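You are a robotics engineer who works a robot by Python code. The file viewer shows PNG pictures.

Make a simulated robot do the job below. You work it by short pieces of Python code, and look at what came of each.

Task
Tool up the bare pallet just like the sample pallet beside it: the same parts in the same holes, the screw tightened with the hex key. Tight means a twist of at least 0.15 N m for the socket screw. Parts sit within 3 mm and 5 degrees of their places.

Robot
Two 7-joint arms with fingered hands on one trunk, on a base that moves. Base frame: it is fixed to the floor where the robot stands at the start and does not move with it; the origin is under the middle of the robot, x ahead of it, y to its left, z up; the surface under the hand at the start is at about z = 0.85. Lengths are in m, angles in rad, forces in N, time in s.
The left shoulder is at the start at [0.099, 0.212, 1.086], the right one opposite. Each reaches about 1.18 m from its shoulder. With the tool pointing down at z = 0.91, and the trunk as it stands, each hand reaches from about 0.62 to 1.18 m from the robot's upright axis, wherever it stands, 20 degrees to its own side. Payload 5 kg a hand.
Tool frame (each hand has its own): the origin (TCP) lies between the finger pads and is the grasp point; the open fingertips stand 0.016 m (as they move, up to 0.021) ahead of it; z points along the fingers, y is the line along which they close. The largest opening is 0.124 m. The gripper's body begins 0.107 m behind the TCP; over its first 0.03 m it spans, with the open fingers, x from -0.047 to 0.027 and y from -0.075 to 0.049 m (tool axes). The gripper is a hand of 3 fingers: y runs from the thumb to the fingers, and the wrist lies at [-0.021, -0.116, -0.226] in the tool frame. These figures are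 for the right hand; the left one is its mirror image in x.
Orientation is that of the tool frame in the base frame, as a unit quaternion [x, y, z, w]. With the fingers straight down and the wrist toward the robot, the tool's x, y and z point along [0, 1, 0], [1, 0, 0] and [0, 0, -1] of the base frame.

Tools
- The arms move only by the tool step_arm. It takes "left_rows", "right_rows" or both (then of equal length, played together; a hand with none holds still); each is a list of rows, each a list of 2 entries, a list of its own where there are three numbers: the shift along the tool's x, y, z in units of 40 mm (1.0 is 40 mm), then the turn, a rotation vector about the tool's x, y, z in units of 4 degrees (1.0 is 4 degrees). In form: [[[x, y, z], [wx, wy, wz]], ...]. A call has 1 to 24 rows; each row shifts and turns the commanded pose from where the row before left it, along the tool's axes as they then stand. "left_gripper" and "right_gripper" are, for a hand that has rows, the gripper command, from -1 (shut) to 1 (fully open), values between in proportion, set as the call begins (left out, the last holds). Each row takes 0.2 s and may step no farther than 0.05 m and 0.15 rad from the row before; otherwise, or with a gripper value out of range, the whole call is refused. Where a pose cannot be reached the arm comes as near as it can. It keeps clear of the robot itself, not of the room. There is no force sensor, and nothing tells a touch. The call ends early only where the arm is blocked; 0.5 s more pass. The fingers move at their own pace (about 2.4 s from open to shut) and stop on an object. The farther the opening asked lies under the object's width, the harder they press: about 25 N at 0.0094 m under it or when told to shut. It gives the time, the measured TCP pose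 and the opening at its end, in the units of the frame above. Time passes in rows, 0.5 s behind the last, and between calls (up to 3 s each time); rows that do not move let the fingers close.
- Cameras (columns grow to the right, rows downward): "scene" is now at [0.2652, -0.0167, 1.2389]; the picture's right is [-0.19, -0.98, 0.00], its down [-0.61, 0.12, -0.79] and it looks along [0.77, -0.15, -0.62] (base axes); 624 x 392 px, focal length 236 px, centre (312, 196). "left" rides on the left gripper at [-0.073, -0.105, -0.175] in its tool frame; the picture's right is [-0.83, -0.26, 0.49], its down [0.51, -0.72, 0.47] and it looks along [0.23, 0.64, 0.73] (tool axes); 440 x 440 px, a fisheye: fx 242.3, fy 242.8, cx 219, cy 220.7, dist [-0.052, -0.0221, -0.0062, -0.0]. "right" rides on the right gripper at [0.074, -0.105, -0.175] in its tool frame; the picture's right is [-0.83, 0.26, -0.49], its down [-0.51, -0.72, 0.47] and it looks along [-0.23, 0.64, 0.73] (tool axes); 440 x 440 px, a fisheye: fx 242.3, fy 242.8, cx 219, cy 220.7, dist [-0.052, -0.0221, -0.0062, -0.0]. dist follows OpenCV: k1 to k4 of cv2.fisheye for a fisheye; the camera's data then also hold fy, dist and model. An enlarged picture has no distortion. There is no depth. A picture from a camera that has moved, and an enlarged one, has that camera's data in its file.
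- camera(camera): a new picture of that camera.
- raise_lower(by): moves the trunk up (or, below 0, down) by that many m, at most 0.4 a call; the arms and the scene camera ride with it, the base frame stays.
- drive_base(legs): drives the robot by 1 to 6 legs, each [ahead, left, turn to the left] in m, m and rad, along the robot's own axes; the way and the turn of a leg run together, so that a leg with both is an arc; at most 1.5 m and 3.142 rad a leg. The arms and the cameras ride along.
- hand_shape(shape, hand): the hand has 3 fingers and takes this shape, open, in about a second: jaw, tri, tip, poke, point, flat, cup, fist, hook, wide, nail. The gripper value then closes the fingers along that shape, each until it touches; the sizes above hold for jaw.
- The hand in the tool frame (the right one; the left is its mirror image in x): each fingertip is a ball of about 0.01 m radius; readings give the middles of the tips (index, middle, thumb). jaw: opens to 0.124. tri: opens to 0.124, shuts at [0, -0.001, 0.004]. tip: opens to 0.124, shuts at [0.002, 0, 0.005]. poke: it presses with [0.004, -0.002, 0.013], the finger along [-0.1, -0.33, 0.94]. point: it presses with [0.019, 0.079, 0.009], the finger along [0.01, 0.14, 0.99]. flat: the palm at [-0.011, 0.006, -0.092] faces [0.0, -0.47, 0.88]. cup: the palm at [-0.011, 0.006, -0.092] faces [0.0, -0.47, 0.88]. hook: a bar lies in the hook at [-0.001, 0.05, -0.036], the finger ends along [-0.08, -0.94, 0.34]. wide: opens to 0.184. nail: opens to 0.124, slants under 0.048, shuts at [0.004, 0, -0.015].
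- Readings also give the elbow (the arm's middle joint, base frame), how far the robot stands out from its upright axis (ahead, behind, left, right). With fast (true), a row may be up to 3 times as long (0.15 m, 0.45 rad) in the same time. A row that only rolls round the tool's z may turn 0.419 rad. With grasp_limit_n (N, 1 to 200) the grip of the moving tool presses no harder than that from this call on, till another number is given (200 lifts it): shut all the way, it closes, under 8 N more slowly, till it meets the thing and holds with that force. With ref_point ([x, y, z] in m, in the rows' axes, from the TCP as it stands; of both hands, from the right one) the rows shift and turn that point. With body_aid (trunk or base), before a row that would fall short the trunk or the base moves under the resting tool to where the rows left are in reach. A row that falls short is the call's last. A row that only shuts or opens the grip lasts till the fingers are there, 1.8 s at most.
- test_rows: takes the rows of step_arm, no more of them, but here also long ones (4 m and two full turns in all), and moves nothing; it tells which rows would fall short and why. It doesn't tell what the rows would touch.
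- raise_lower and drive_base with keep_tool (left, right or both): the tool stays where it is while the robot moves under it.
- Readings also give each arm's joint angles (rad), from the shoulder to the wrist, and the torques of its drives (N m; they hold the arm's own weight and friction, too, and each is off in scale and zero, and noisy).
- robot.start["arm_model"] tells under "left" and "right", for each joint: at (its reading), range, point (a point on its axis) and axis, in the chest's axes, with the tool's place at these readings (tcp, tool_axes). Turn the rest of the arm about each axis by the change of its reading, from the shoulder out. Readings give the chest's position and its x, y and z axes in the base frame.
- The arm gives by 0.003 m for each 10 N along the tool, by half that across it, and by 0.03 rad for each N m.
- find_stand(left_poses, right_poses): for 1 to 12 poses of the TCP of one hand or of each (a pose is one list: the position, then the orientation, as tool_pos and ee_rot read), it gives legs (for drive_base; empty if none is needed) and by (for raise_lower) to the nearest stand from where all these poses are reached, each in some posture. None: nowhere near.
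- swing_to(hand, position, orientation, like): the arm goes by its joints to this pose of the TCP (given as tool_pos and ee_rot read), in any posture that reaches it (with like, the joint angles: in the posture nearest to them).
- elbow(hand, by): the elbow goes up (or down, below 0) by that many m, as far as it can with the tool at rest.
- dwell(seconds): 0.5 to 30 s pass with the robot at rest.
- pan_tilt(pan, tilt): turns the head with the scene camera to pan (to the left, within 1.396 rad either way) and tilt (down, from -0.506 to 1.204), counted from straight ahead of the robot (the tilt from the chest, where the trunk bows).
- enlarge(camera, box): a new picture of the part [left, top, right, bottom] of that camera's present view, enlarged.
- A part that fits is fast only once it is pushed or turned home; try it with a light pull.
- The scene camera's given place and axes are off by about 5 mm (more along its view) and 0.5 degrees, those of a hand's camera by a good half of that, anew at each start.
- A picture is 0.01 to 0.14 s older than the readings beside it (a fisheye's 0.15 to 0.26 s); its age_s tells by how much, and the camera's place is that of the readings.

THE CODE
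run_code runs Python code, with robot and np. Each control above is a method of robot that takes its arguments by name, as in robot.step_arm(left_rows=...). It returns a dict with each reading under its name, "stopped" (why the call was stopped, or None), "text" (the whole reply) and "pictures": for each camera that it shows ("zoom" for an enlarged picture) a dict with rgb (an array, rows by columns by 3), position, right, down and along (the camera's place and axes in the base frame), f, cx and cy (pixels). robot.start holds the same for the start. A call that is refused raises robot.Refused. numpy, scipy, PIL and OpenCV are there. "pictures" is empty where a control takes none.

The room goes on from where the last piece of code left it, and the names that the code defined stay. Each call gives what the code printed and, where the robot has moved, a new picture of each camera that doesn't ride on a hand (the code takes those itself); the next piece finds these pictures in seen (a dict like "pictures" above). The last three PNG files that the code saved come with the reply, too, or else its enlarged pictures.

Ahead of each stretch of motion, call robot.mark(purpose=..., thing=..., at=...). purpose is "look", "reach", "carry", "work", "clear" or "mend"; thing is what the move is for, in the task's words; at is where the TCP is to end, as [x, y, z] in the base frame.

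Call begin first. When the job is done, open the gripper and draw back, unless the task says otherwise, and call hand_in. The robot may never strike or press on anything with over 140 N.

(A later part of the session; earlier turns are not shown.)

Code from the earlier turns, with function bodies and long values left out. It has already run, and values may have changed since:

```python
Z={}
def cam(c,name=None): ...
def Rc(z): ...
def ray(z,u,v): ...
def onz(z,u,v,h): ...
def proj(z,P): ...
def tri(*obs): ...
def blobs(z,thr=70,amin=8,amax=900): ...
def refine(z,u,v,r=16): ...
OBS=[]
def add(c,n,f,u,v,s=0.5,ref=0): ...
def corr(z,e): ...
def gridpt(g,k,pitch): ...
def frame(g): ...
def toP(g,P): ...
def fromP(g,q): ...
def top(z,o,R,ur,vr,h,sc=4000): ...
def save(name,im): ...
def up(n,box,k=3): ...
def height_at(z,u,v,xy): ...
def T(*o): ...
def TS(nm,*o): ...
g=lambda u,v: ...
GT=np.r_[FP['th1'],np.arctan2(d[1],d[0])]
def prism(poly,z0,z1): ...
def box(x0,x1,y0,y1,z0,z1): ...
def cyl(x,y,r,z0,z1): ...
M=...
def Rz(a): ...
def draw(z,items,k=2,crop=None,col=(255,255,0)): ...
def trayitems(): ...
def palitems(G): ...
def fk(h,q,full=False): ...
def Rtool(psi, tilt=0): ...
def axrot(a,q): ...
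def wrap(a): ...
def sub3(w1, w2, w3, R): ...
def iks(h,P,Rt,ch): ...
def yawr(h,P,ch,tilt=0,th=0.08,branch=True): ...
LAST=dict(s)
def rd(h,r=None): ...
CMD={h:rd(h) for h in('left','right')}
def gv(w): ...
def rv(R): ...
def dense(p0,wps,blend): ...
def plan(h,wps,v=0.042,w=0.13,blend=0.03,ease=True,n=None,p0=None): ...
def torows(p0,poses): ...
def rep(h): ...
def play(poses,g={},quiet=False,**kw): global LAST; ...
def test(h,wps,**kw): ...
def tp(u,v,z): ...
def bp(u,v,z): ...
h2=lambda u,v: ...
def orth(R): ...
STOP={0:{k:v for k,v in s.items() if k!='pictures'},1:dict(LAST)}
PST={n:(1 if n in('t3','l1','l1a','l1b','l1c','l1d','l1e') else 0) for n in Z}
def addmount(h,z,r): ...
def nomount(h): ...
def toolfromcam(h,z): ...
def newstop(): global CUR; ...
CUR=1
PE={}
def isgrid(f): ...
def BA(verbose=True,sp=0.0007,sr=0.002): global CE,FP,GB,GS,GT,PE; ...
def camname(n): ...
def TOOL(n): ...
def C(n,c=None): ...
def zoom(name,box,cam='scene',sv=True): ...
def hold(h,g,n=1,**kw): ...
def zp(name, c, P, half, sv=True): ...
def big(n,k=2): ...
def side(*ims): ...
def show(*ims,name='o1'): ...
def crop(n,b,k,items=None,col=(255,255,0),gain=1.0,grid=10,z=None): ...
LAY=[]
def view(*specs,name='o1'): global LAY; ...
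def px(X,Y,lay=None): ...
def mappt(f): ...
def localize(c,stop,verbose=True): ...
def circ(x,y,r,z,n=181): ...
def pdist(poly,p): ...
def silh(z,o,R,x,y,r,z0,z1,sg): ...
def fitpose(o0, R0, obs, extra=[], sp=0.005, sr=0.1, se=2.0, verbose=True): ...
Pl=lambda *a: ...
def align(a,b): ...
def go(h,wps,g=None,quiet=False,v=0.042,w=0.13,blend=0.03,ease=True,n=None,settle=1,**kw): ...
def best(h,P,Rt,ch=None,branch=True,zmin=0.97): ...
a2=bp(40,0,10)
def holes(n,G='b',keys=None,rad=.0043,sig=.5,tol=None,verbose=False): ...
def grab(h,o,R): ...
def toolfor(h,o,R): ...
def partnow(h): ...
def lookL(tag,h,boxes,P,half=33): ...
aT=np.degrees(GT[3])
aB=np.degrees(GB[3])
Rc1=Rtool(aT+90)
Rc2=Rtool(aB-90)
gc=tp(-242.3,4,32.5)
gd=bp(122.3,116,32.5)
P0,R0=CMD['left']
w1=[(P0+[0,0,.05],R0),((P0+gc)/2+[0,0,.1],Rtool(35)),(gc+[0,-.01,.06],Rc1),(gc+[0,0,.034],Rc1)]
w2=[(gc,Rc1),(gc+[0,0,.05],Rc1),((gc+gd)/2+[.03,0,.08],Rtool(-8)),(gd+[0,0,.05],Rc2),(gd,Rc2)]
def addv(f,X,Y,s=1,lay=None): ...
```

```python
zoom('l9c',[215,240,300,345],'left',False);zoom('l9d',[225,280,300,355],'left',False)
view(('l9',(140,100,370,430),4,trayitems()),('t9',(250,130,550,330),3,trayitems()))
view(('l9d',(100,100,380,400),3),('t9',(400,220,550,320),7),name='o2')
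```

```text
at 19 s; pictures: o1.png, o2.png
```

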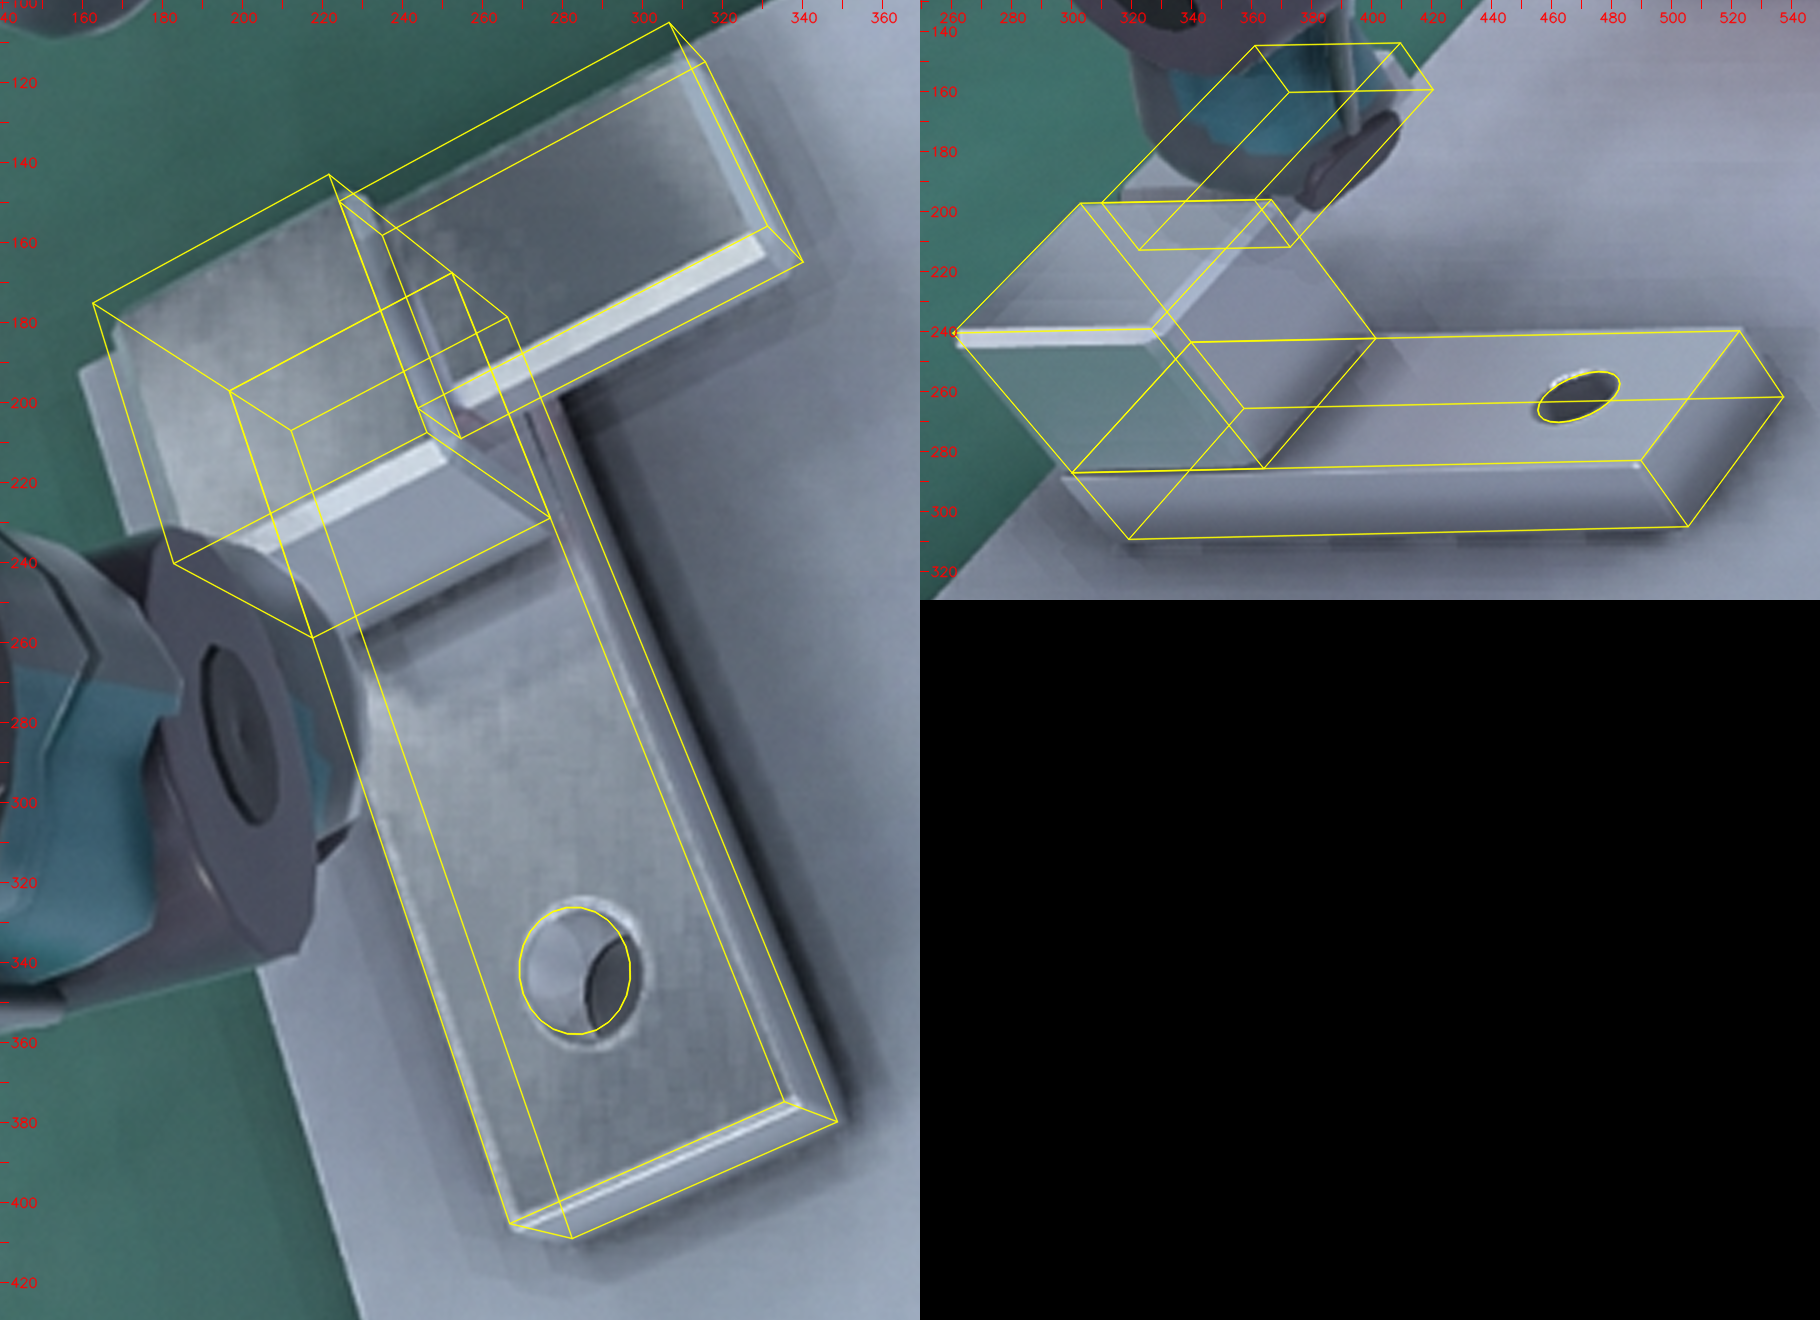

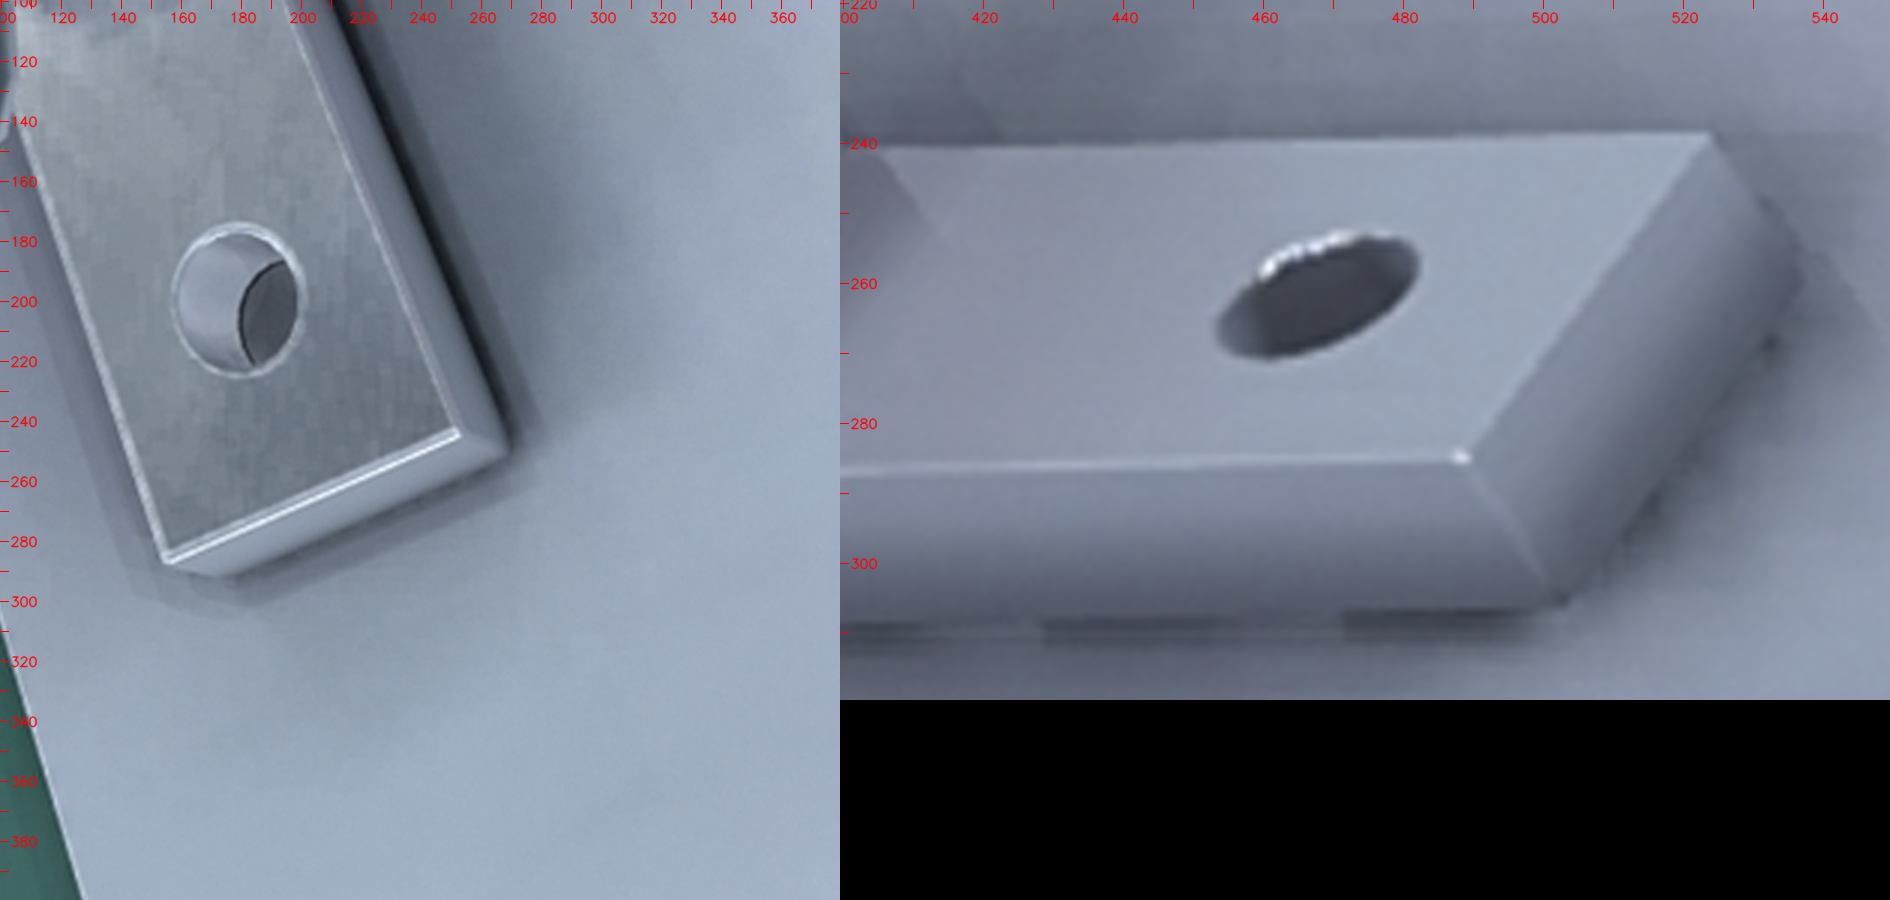

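```python
OBS[:]=[o for o in OBS if not(o[2]=='chole' and o[1]=='t9')]
addv('chole',238,300,.4);addv('chole',1317,295,.5)
addv('cc1',166,565,.7);addv('cc1',1464,460,.7);addv('cc2',461,434,.7);addv('cc2',1711,133,.7)
BA(sp=.001,sr=.003)
for f in('chole','cc1','cc2'): print(f,toP(GT,FP[f])*1000)
aT=np.degrees(GT[3]);aB=np.degrees(GB[3])
CMD['left']=TOOL('l9');Rc1=Rtool(aT+90);gc=tp(-242,3.6,32)
print(CMD['left'][0],gc)
robot.mark(purpose='reach',thing='clamp',at=gc.tolist())
go('left',[(gc+[0,0,.02],Rc1),(gc,Rc1)],v=.012,blend=.008,settle=0)
hold('left',-1,grasp_limit_n=25);newstop()
zp('t10','scene',gc,36,False);zp('l10','left',gc-[0,0,.015],55,False);addmount('left',Z['l10'],LAST)
view(('t10',(100,50,560,392),2,trayitems()),('l10',(0,0,440,440),2,trayitems()))
```

```text
cost 56.3 646 {'scene': array([-0.0049,  0.0014,  0.0019, -0.0192,  0.0151, -0.0006]), 'left': array([-0.0023,  0.0002,  0.0021,  0.0032,  0.0007,  0.0012]), 'right': array([-0.0013,  0.0013, -0.0076, -0.002 ,  0.0033, -0.0026])}
GB [ 0.5642 -0.2032  0.8771 -0.1072] GS [ 0.7746 -0.5819  0.8772 -1.7305] GT [ 0.634   0.0935  0.8725 -0.1612]
('left', 0) [ 0.9  1.4 -0.1  1.5 -1.2  0.4];('left', 1) [-0.2 -0.2  0.3 -4.7 -0.3 -0.2];('left', 4) [-0.6 -0.3 -0.4 -0.4  5.6  1.4];('left', 5) [ 0.1  0.3 -0.1  0.6 -0.  -0.7];('left', 6) [ 0.4 -0.1  0.2  0.2 -1.5  0.5];('left', 7) [-0.5 -0.2  0.5 -0.2  0.4  0.2];('right', 0) [-0.1  0.3  0.1 -1.3  0.3  1.1];('scene', 0) [-0.   0.   0.2  0.2 -0.  -0. ];('scene', 1) [-0.  -0.  -0.1 -0.1  0.1  0. ];('scene', 3) [-0.  -0.1 -0.1 -0.1  0.1 -0.1];('scene', 4) [ 0.1  0.1  0.   0.  -0.1  0. ];('scene', 5) [ 0.   0.1 -0.   0.1 -0.   0.1];('scene', 6) [-0.  0.  0. -0. -0. -0.];('scene', 7) [ 0. -0. -0.  0. -0. -0.];
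out [('l1a', ('tip', 'left', 1, 1), array([0.9, 2.4])), ('t9', ('tip', 'left', 7, 0), array([-5.1, -0.4])), ('t9', ('tip', 'left', 7, 1), array([-6.6, -1.4])), ('t9', 'chole', array([2.4, 0. ])), ('l9a', 'th3', array([2.5, 0.5]))]
chole [-200.1865    0.1778   11.8318]
cc1 [-186.6108  -11.5617   11.3769]
cc2 [-186.4711   11.7471   11.8612]
[0.6709 0.3317 0.94  ] [0.6764 0.3318 0.9045]
left t 20.6 pos [0.6753 0.3314 0.9044] err mm [-1.1 -0.4 -0.1] rot err deg [ 0.    0.   -0.17] w 0.0407 stop None
  tips [[-0.0083, 0.0296, 0.0053], [0.0159, 0.03, 0.005], [-0.0008, -0.0311, 0.0041]] q [2.566, 0.956, -1.915, 2.051, 1.312, -1.937, 2.403] tau [33.27, -6.98, 18.4, -3.72, -0.9, -0.92, -0.08] elb [0.387, 0.5818, 1.1821] chest [0.0827, 0.0013, 1.0964]
left t 21.9 pos [0.6755 0.3316 0.9043] err mm [-0.9 -0.2 -0.2] rot err deg [ 0.11 -0.01 -0.17] w 0.0206 stop None
  tips [[-0.0079, 0.0185, 0.0051], [0.016, 0.018, 0.0056], [-0.0004, -0.0234, 0.0032]] q [2.566, 0.956, -1.915, 2.051, 1.312, -1.937, 2.403] tau [34.53, -6.65, 16.21, -1.25, -0.76, -0.86, 0.19] elb [0.387, 0.5818, 1.1821] chest [0.0828, 0.0014, 1.0964]
at 22 s; pictures: scene, o1.png
```

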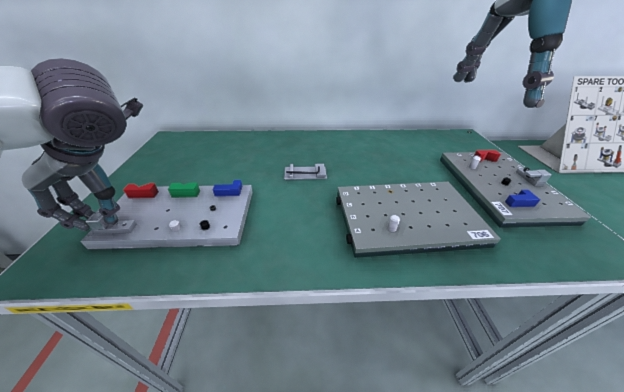

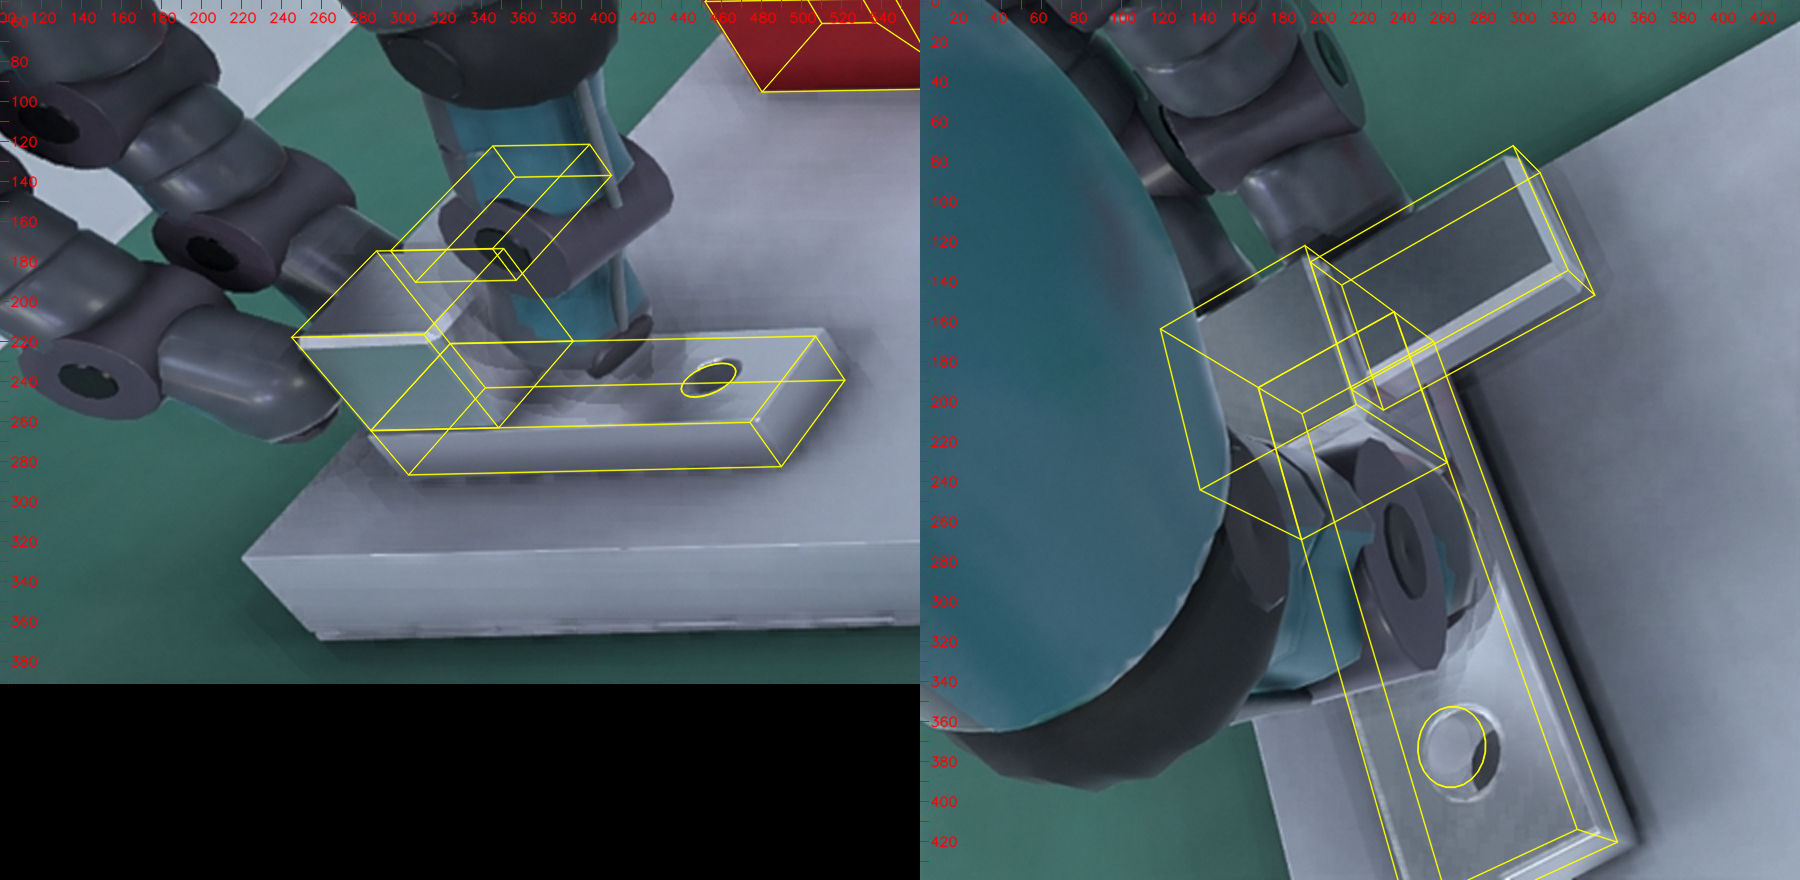

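```python
Rc2=Rtool(aB-90-1);gd=bp(122,116.6,32)
robot.mark(purpose='carry',thing='clamp',at=gd.tolist())
P0=CMD['left'][0].copy()
ps=[(P0+[0,0,d],Rc1) for d in(.003,.008,.015)]
ps+=plan('left',[(P0+[0,0,.055],Rc1),((gc+gd)/2+[.03,0,.075],Rtool(-8)),(gd+[0,.01,.05],Rc2),(gd+[0,0,.017],Rc2)],p0=ps[-1],blend=.025)
ps+=[ps[-1]]
play({'left':ps});newstop()
d3=bp(100,120,15)
zp('t11','scene',d3,33,False);zp('l11','left',d3+[0,0,.005],62,False);addmount('left',Z['l11'],LAST);cam('left','l11f');PST['l11f']=CUR;zp('r11','right',d3,45,False)
view(('t11',(0,0,624,392),2));view(('l11',(0,0,440,440),2),('l11f',(0,0,440,440),2),name='o2');view(('r11',(0,0,440,440),2),name='o3')
```

```text
left t 28.9 pos [ 0.6677 -0.3369  0.9272] err mm [0.6 0.  1.1] rot err deg [-0.14 -0.34 -0.2 ] w 0.0179 stop None
  tips [[-0.0088, 0.0178, 0.0049], [0.0152, 0.0172, 0.0046], [-0.0014, -0.0206, 0.0031]] q [2.251, 0.047, -1.494, 1.408, 1.831, -1.047, -0.386] tau [46.39, 0.18, 19.34, -1.72, 0.73, 1.21, 0.06] elb [0.5795, 0.1991, 1.1142] chest [0.0832, -0.001, 1.0964]
at 29 s; pictures: scene, o1.png, o2.png, o3.png
```

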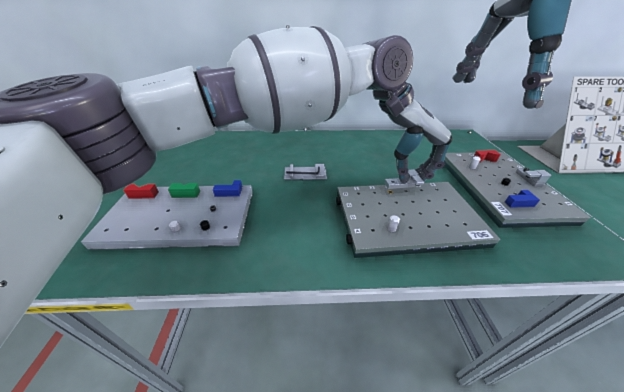

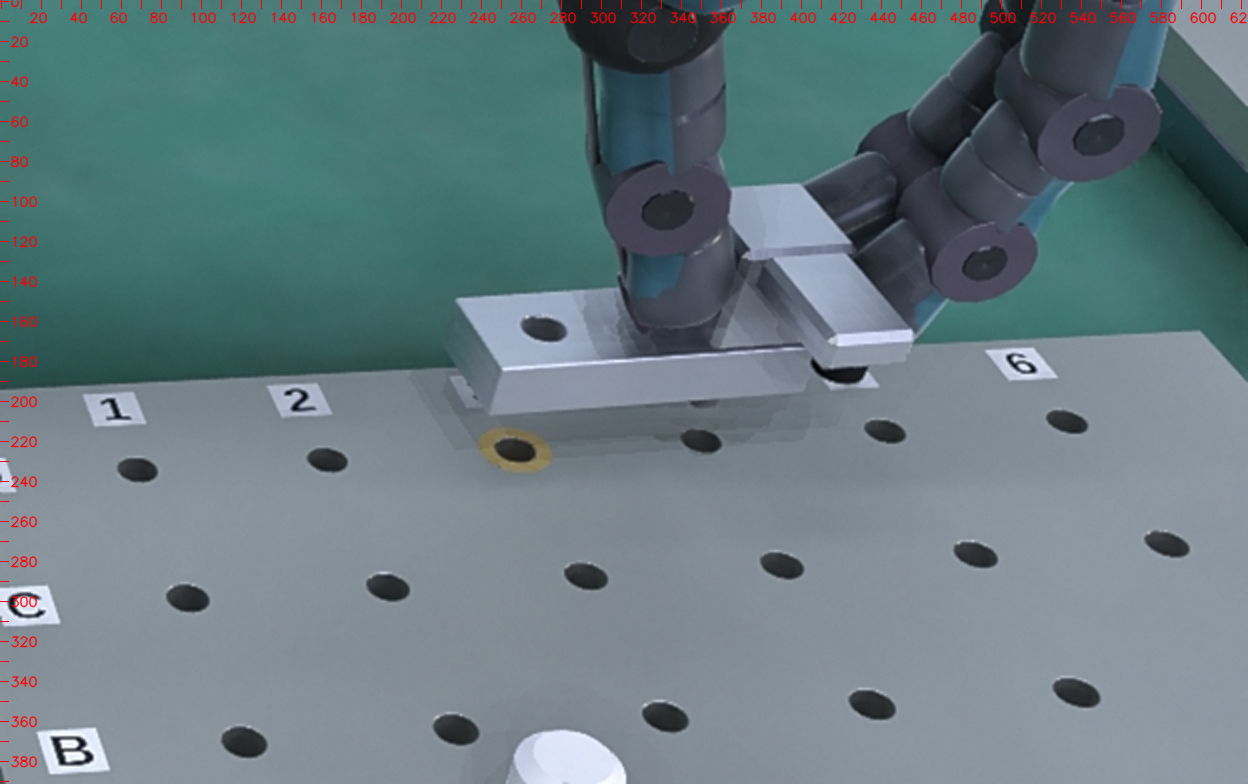

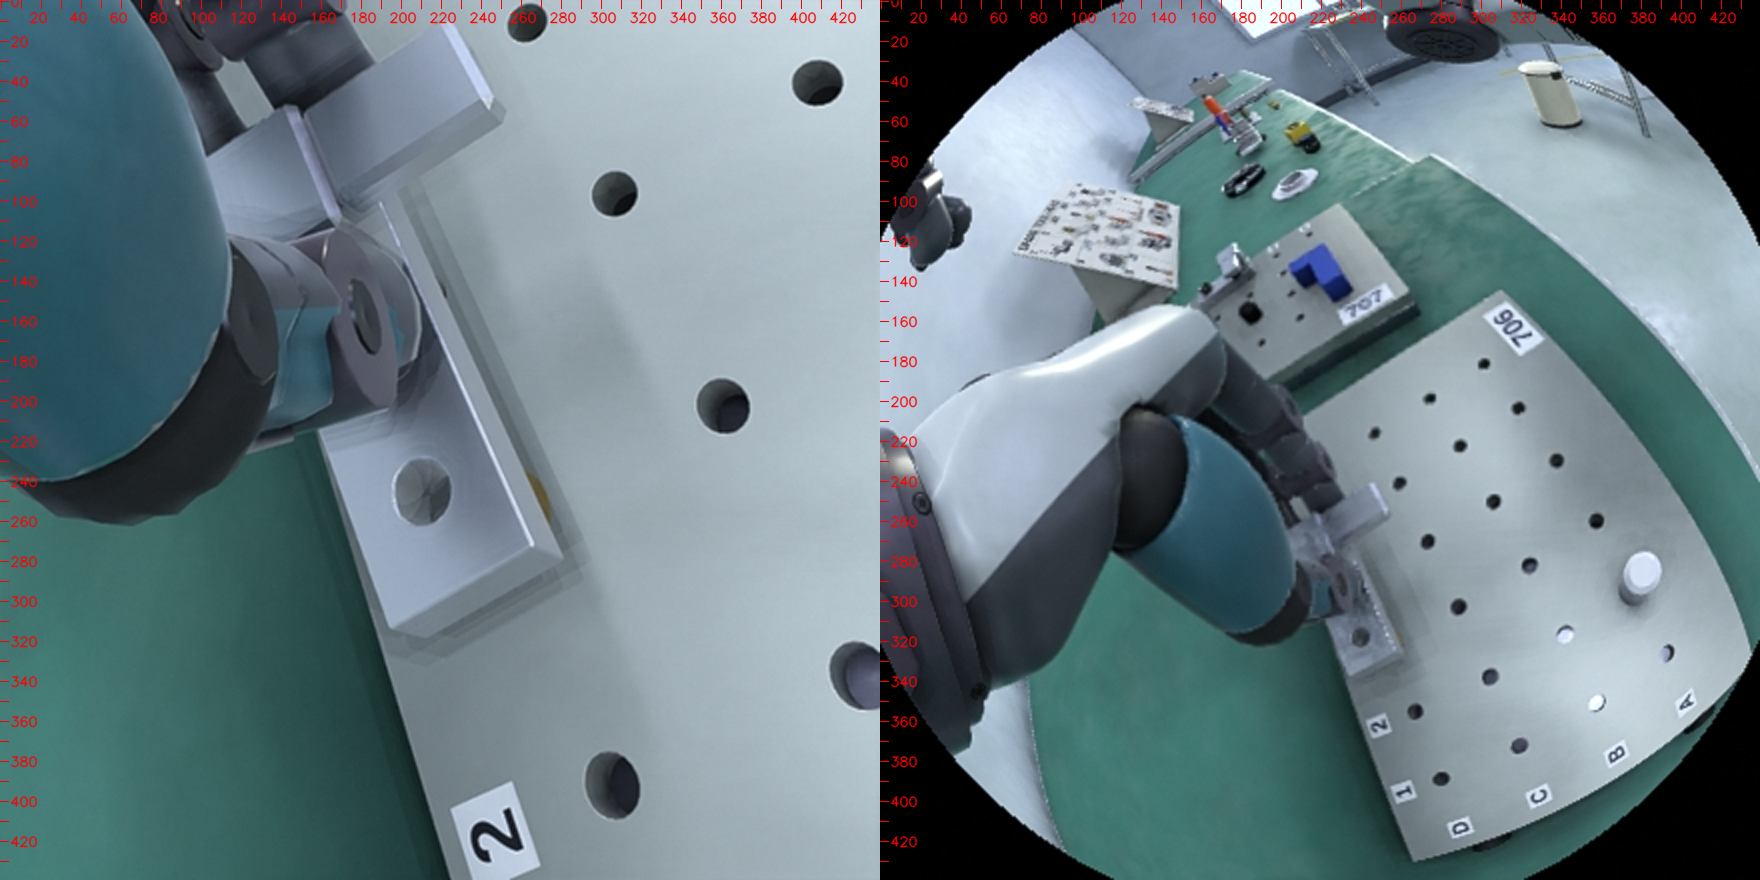

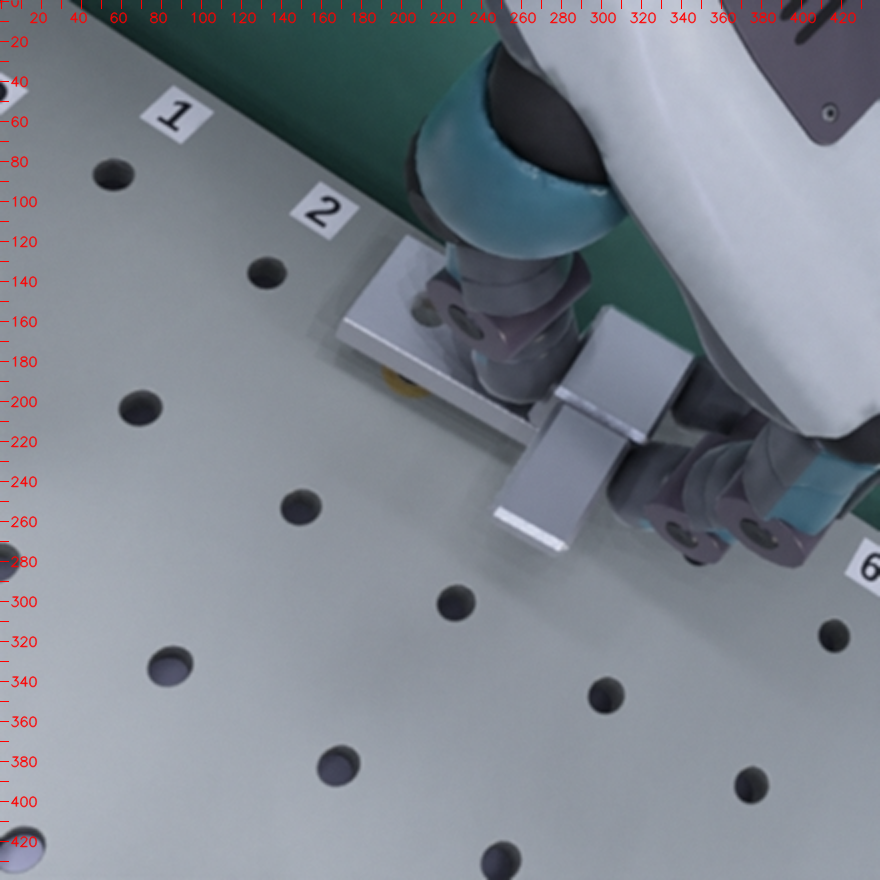

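```python
zoom('l11a',[250,180,370,300],'left',False);zoom('l11b',[255,290,365,400],'left',False);zoom('l11c',[205,270,280,345],'left',False);zoom('l11d',[200,225,275,300],'left',False)
for n in('l11','l11a','l11b','t11','r11'): holes(n)
BA(sp=.001,sr=.003)
view(('t11',(210,80,470,240),7));L1=LAY
view(('l11c',(60,120,350,420),3),('r11',(155,105,360,290),5),name='o2');L2=LAY
```

```text
l11 ['bB4', 'bC3', 'bC4', 'bD2']
l11a ['bA3', 'bA4', 'bA5', 'bA6', 'bB3', 'bB4', 'bB5', 'bB6', 'bC3', 'bC4', 'bC5']
l11b ['bC1', 'bC2', 'bC3', 'bD1', 'bD2']
t11 ['bB1', 'bB2', 'bB3', 'bB4', 'bB5', 'bC1', 'bC2', 'bC3', 'bC4', 'bC5', 'bC6', 'bD1', 'bD2', 'bD3', 'bD4', 'bD5', 'bD6']
r11 ['bB3', 'bB4', 'bC2', 'bC3', 'bC4', 'bC5', 'bC6', 'bD1', 'bD2', 'bD6']
cost 71.4 770 {'scene': array([-0.0039,  0.0013,  0.0018, -0.0191,  0.0144, -0.0011]), 'left': array([-0.0021, -0.    ,  0.0014,  0.003 ,  0.0008,  0.0006]), 'right': array([-0.0004,  0.0015, -0.0076, -0.0015,  0.0035, -0.004 ])}
GB [ 0.5641 -0.2039  0.8772 -0.1065] GS [ 0.7747 -0.5825  0.8773 -1.7297] GT [ 0.6338  0.0929  0.8725 -0.1606]
('left', 0) [ 1.   1.2 -0.3  2.1 -1.   0.5];('left', 1) [ 0.  -0.3 -0.  -4.3 -0.3 -0.2];('left', 4) [-0.2 -0.4 -0.8 -0.2  5.7  1.6];('left', 5) [ 0.4  0.2 -0.5  0.9  0.1 -0.5];('left', 6) [ 0.7 -0.3 -0.2  0.4 -1.4  0.7];('left', 7) [-0.9 -0.2  0.5 -0.2  0.5  0. ];('left', 10) [-1.6  0.5  5.5 -0.6  2.9 -0.8];('right', 0) [-0.2  0.6 -0.2 -0.5  0.6  0.7];('right', 10) [-0.3  0.4 -0.  -0.6 -0.2  0.3];('scene', 0) [-0.1  0.   0.2  0.2 -0.  -0. ];('scene', 1) [-0.   0.  -0.1 -0.1  0.1  0. ];('scene', 3) [-0.  -0.1 -0.1 -0.1  0.1 -0.1];('scene', 4) [ 0.1  0.1  0.   0.  -0.1  0. ];('scene', 5) [ 0.   0.1 -0.   0.1  0.   0.1];('scene', 6) [-0.  0.  0. -0. -0. -0.];('scene', 7) [ 0. -0. -0.  0. -0. -0.];('scene', 10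) [ 0. -0.  0. -0. -0. -0.];
out [('l1a', ('tip', 'left', 1, 0), array([1. , 2.3])), ('l1a', ('tip', 'left', 1, 1), array([0.5, 2.7])), ('t9', ('tip', 'left', 7, 0), array([-5.7, -0.3])), ('t9', ('tip', 'left', 7, 1), array([-7.2, -1.3])), ('t9', 'chole', array([2.2, 0.1]))]
at 29 s; pictures: o1.png, o2.png
```

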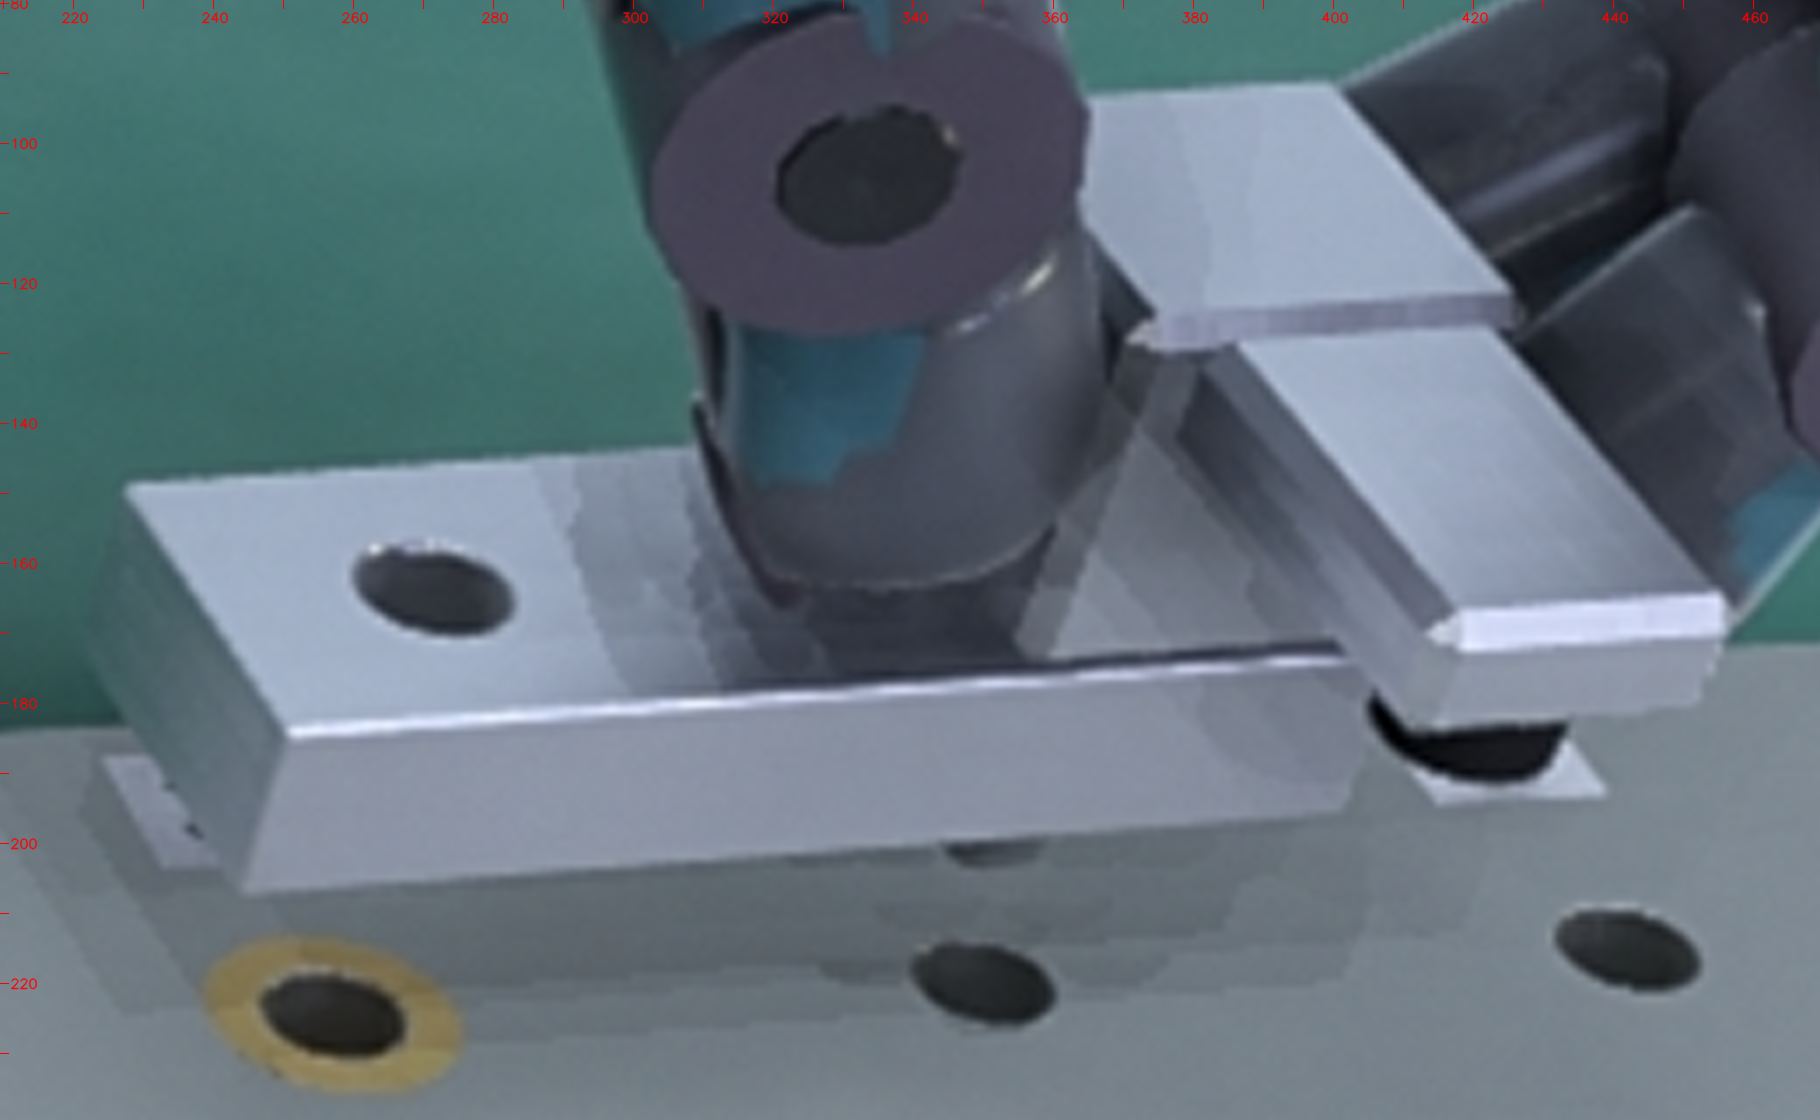

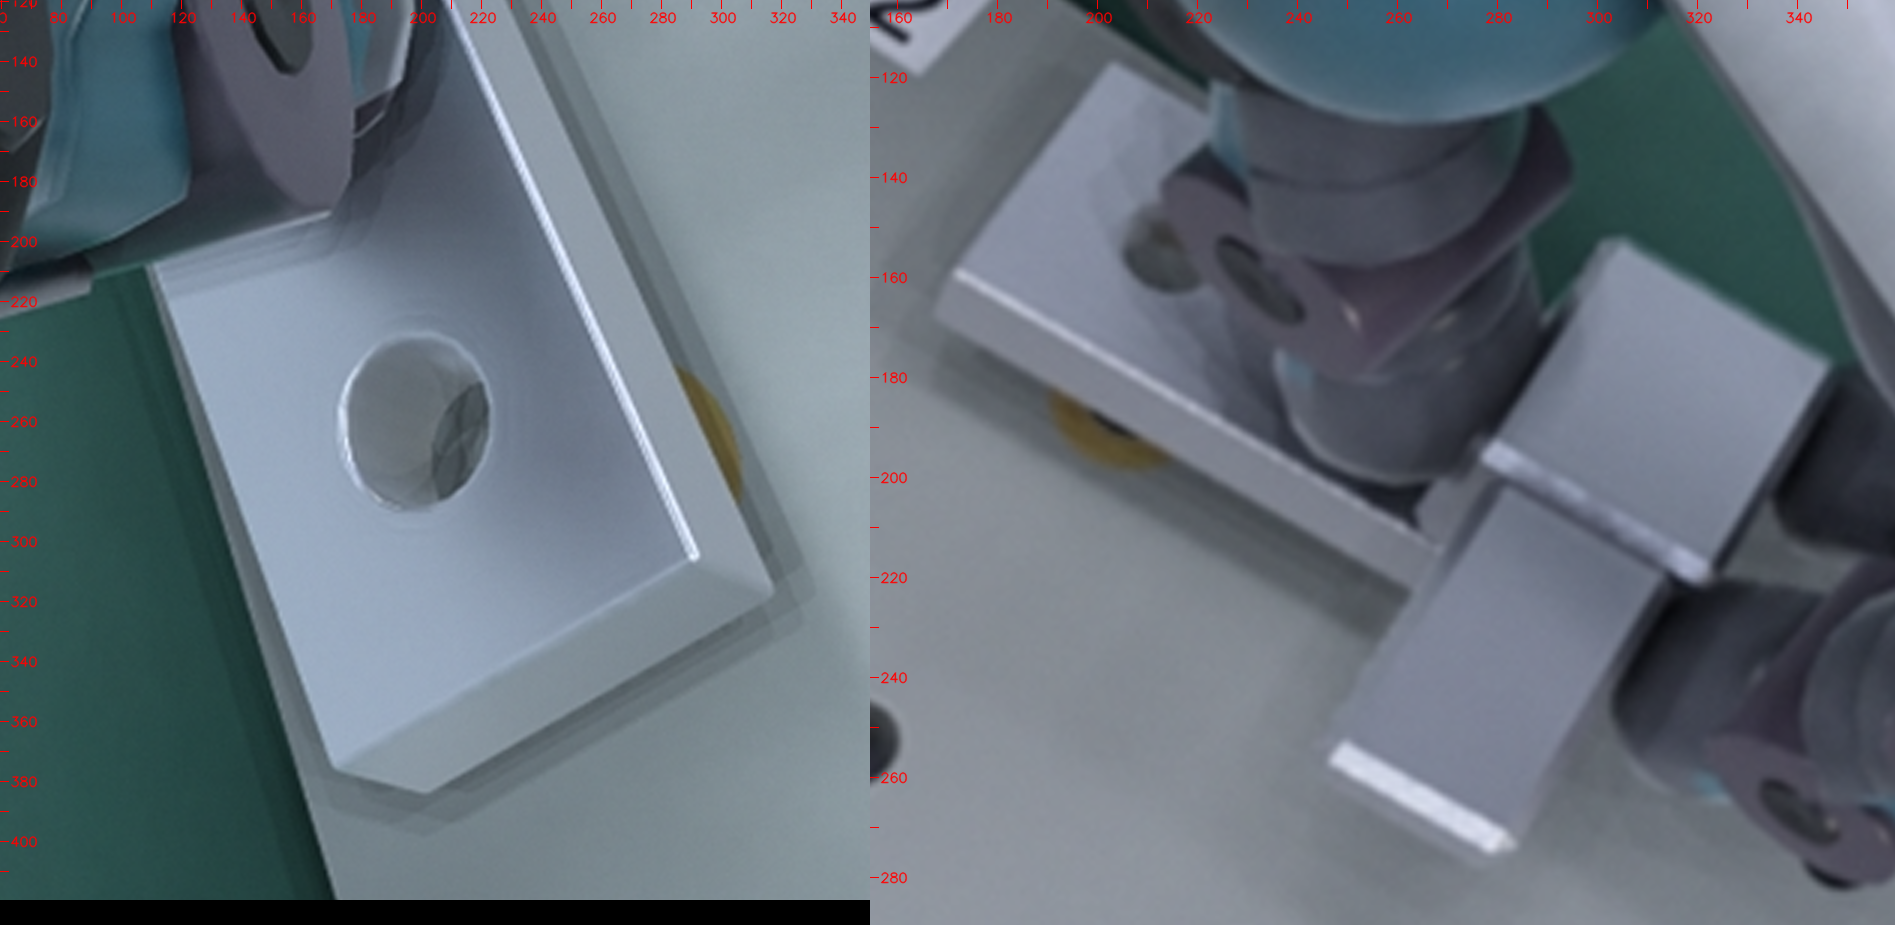

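```python
A=lambda X,Y:px(X,Y,L1);B=lambda X,Y:px(X,Y,L2)
def TB(*o): P,e=T(*o);return (toP(GB,P)*1000).round(1),e
pts={'hole':[A(434,591),B(416,422),None],'near top':[A(290,735),B(697,558),B(957,272)],'far top':[A(125,486),B(333,768),B(1112,62)],'near bot':[A(243,893),B(774,593),B(934,312)],
 'tower far':[A(1335,84),None,B(1830,364)],'tower nl':[A(1150,335),None,B(1488,452)],'arm l':[A(1448,630),None,B(1336,752)],'arm r':[A(1724,610),None,B(1508,843)]}
for k,(a,b,c) in pts.items():
    print(k,'scene+left',TB(a,b) if b else None,'scene+right',TB(a,c) if c else None)
print(Z['l11']['age_s'],Z['r11']['age_s'],Z['t11']['age_s'],TOOL('l11')[0],toolfromcam('left',Z['l11'])[0],rd('left')[0],CMD['left'][0])
def fkb(h,r=None):
    r=r or LAST;P,R=fk(h,r[h+'_joint angles']);Rch=orth(np.array(r['chest axes']).T);return np.array(r['chest position'])+Rch@P,Rch@R
for k in sorted(PE):
    if k[0]=='left':
        n=[n for n in Z if PST.get(n)==k[1] and camname(n)=='left'][0];P=TOOL(n)[0];print(k,((rd('left',STOP[k[1]])[0]-P)*1000).round(1),((fkb('left',STOP[k[1]])[0]-P)*1000).round(1))
```

```text
hole scene+left (array([ 79.7, 121.8,  29.8]), [0.0001, 0.0001]) scene+right None
near top scene+left (array([ 66.2, 108.4,  30.3]), [0.0002, 0.0002]) scene+right (array([ 64.9, 107.6,  31.7]), [0.001, 0.001])
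far top scene+left (array([ 65. , 133.3,  30. ]), [0.0004, 0.0004]) scene+right (array([ 63.2, 131. ,  32.5]), [0.0011, 0.0011])
near bot scene+left (array([ 65.7, 108.2,  19.3]), [0.0004, 0.0004]) scene+right (array([ 64.5, 107.7,  20.7]), [0.0012, 0.0012])
tower far scene+left None scene+right (array([130.9, 134.3,  54.5]), [0.0012, 0.0012])
tower nl scene+left None scene+right (array([110.8, 111.1,  53.6]), [0.0005, 0.0005])
arm l scene+left None scene+right (array([115.4,  83.1,  53.4]), [0.0004, 0.0004])
arm r scene+left None scene+right (array([131.2,  84.3,  53.1]), [0.0006, 0.0006])
0.229 0.183 0.04 [ 0.6671 -0.3364  0.9327] [ 0.6687 -0.3369  0.9272] [ 0.6677 -0.3369  0.9272] [ 0.6671 -0.3369  0.9261]
('left', 0) [-0.9  0.6  1.6] [0.6 0.1 0.6]
('left', 1) [-0.  -0.5 -0.8] [-0.2 -1.7  1.6]
('left', 4) [-0.6  1.3  0.1] [-0.6 -0.4  1.7]
('left', 5) [-0.1  0.4  1.4] [1.  0.  1.3]
('left', 6) [-0.4 -0.6  0. ] [-0.7 -0.5  0.5]
('left', 7) [ 1.6  0.1 -0.3] [ 0.9  0.3 -1. ]
('left', 10) [ 0.6 -0.5 -5.5] [ 1.6 -1.8 -8.5]
at 29 s; pictures: none, as the robot has not moved
```

```python
LAST=robot.dwell(seconds=0.5);rep('left');newstop()
zp('t12','scene',d3,33,False);zp('l12','left',d3+[0,0,.005],62,False);addmount('left',Z['l12'],LAST);zp('r12','right',d3,45,False)
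zoom('l12a',[250,180,370,300],'left',False);zoom('l12b',[255,290,365,400],'left',False);zoom('l12c',[205,270,280,345],'left',False)
for n in('l12','l12a','l12b','t12','r12'): holes(n)
for c in('left','scene','right'): localize(c,CUR)
print(TOOL('l12')[0])
print(Z['t12']['cx'],Z['t11']['cx'],Z['t12']['cy'],Z['t11']['cy'],Z['r12']['cx'],Z['r11']['cx'],Z['r12']['cy'],Z['r11']['cy'])
view(('t12',(210,80,470,240),7));L1=LAY
view(('l12c',(60,120,350,420),3),('r12',(155,105,360,290),5),name='o2');L2=LAY
```

```text
left t 29.4 pos [ 0.6677 -0.3369  0.9277] err mm [0.6 0.  1.6] rot err deg [-0.26 -0.44 -0.08] w 0.0179 stop None
  tips [[-0.007, 0.0174, 0.0051], [0.0155, 0.0168, 0.0039], [-0.0014, -0.0206, 0.0031]] q [2.253, 0.047, -1.492, 1.41, 1.829, -1.045, -0.382] tau [46.01, 1.19, 19.54, -1.33, 0.71, 1.18, 0.06] elb [0.5808, 0.1976, 1.1102] chest [0.0832, -0.001, 1.0965]
l12 ['bB4', 'bC3', 'bC4', 'bD2']
l12a ['bA3', 'bA4', 'bA5', 'bA6', 'bB3', 'bB4', 'bB5', 'bB6', 'bC3', 'bC4', 'bC5']
l12b ['bC1', 'bC2', 'bC3', 'bD1', 'bD2']
t12 ['bB1', 'bB2', 'bB3', 'bB4', 'bB5', 'bC1', 'bC2', 'bC3', 'bC4', 'bC5', 'bC6', 'bD1', 'bD2', 'bD3', 'bD4', 'bD5', 'bD6']
r12 ['bB3', 'bB4', 'bC2', 'bC3', 'bC4', 'bC5', 'bC6', 'bD1', 'bD2', 'bD6']
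loc left 11 20 [-1.2 -1.1 -1.4 -1.8  1.8  1.3] rms 0.15 max 0.4
loc scene 11 17 [ 0.   0.  -0.  -0.  -0.   0.1] rms 0.1 max 0.3
loc right 11 10 [-0.1  0.6 -0.3  0.4  0.8  0.6] rms 0.13 max 0.3
[ 0.6675 -0.338   0.9263]
-207.7 -207.7 249.5 249.5 604.6 600.9 33.2 33.0
at 29 s; pictures: scene, o1.png, o2.png
```

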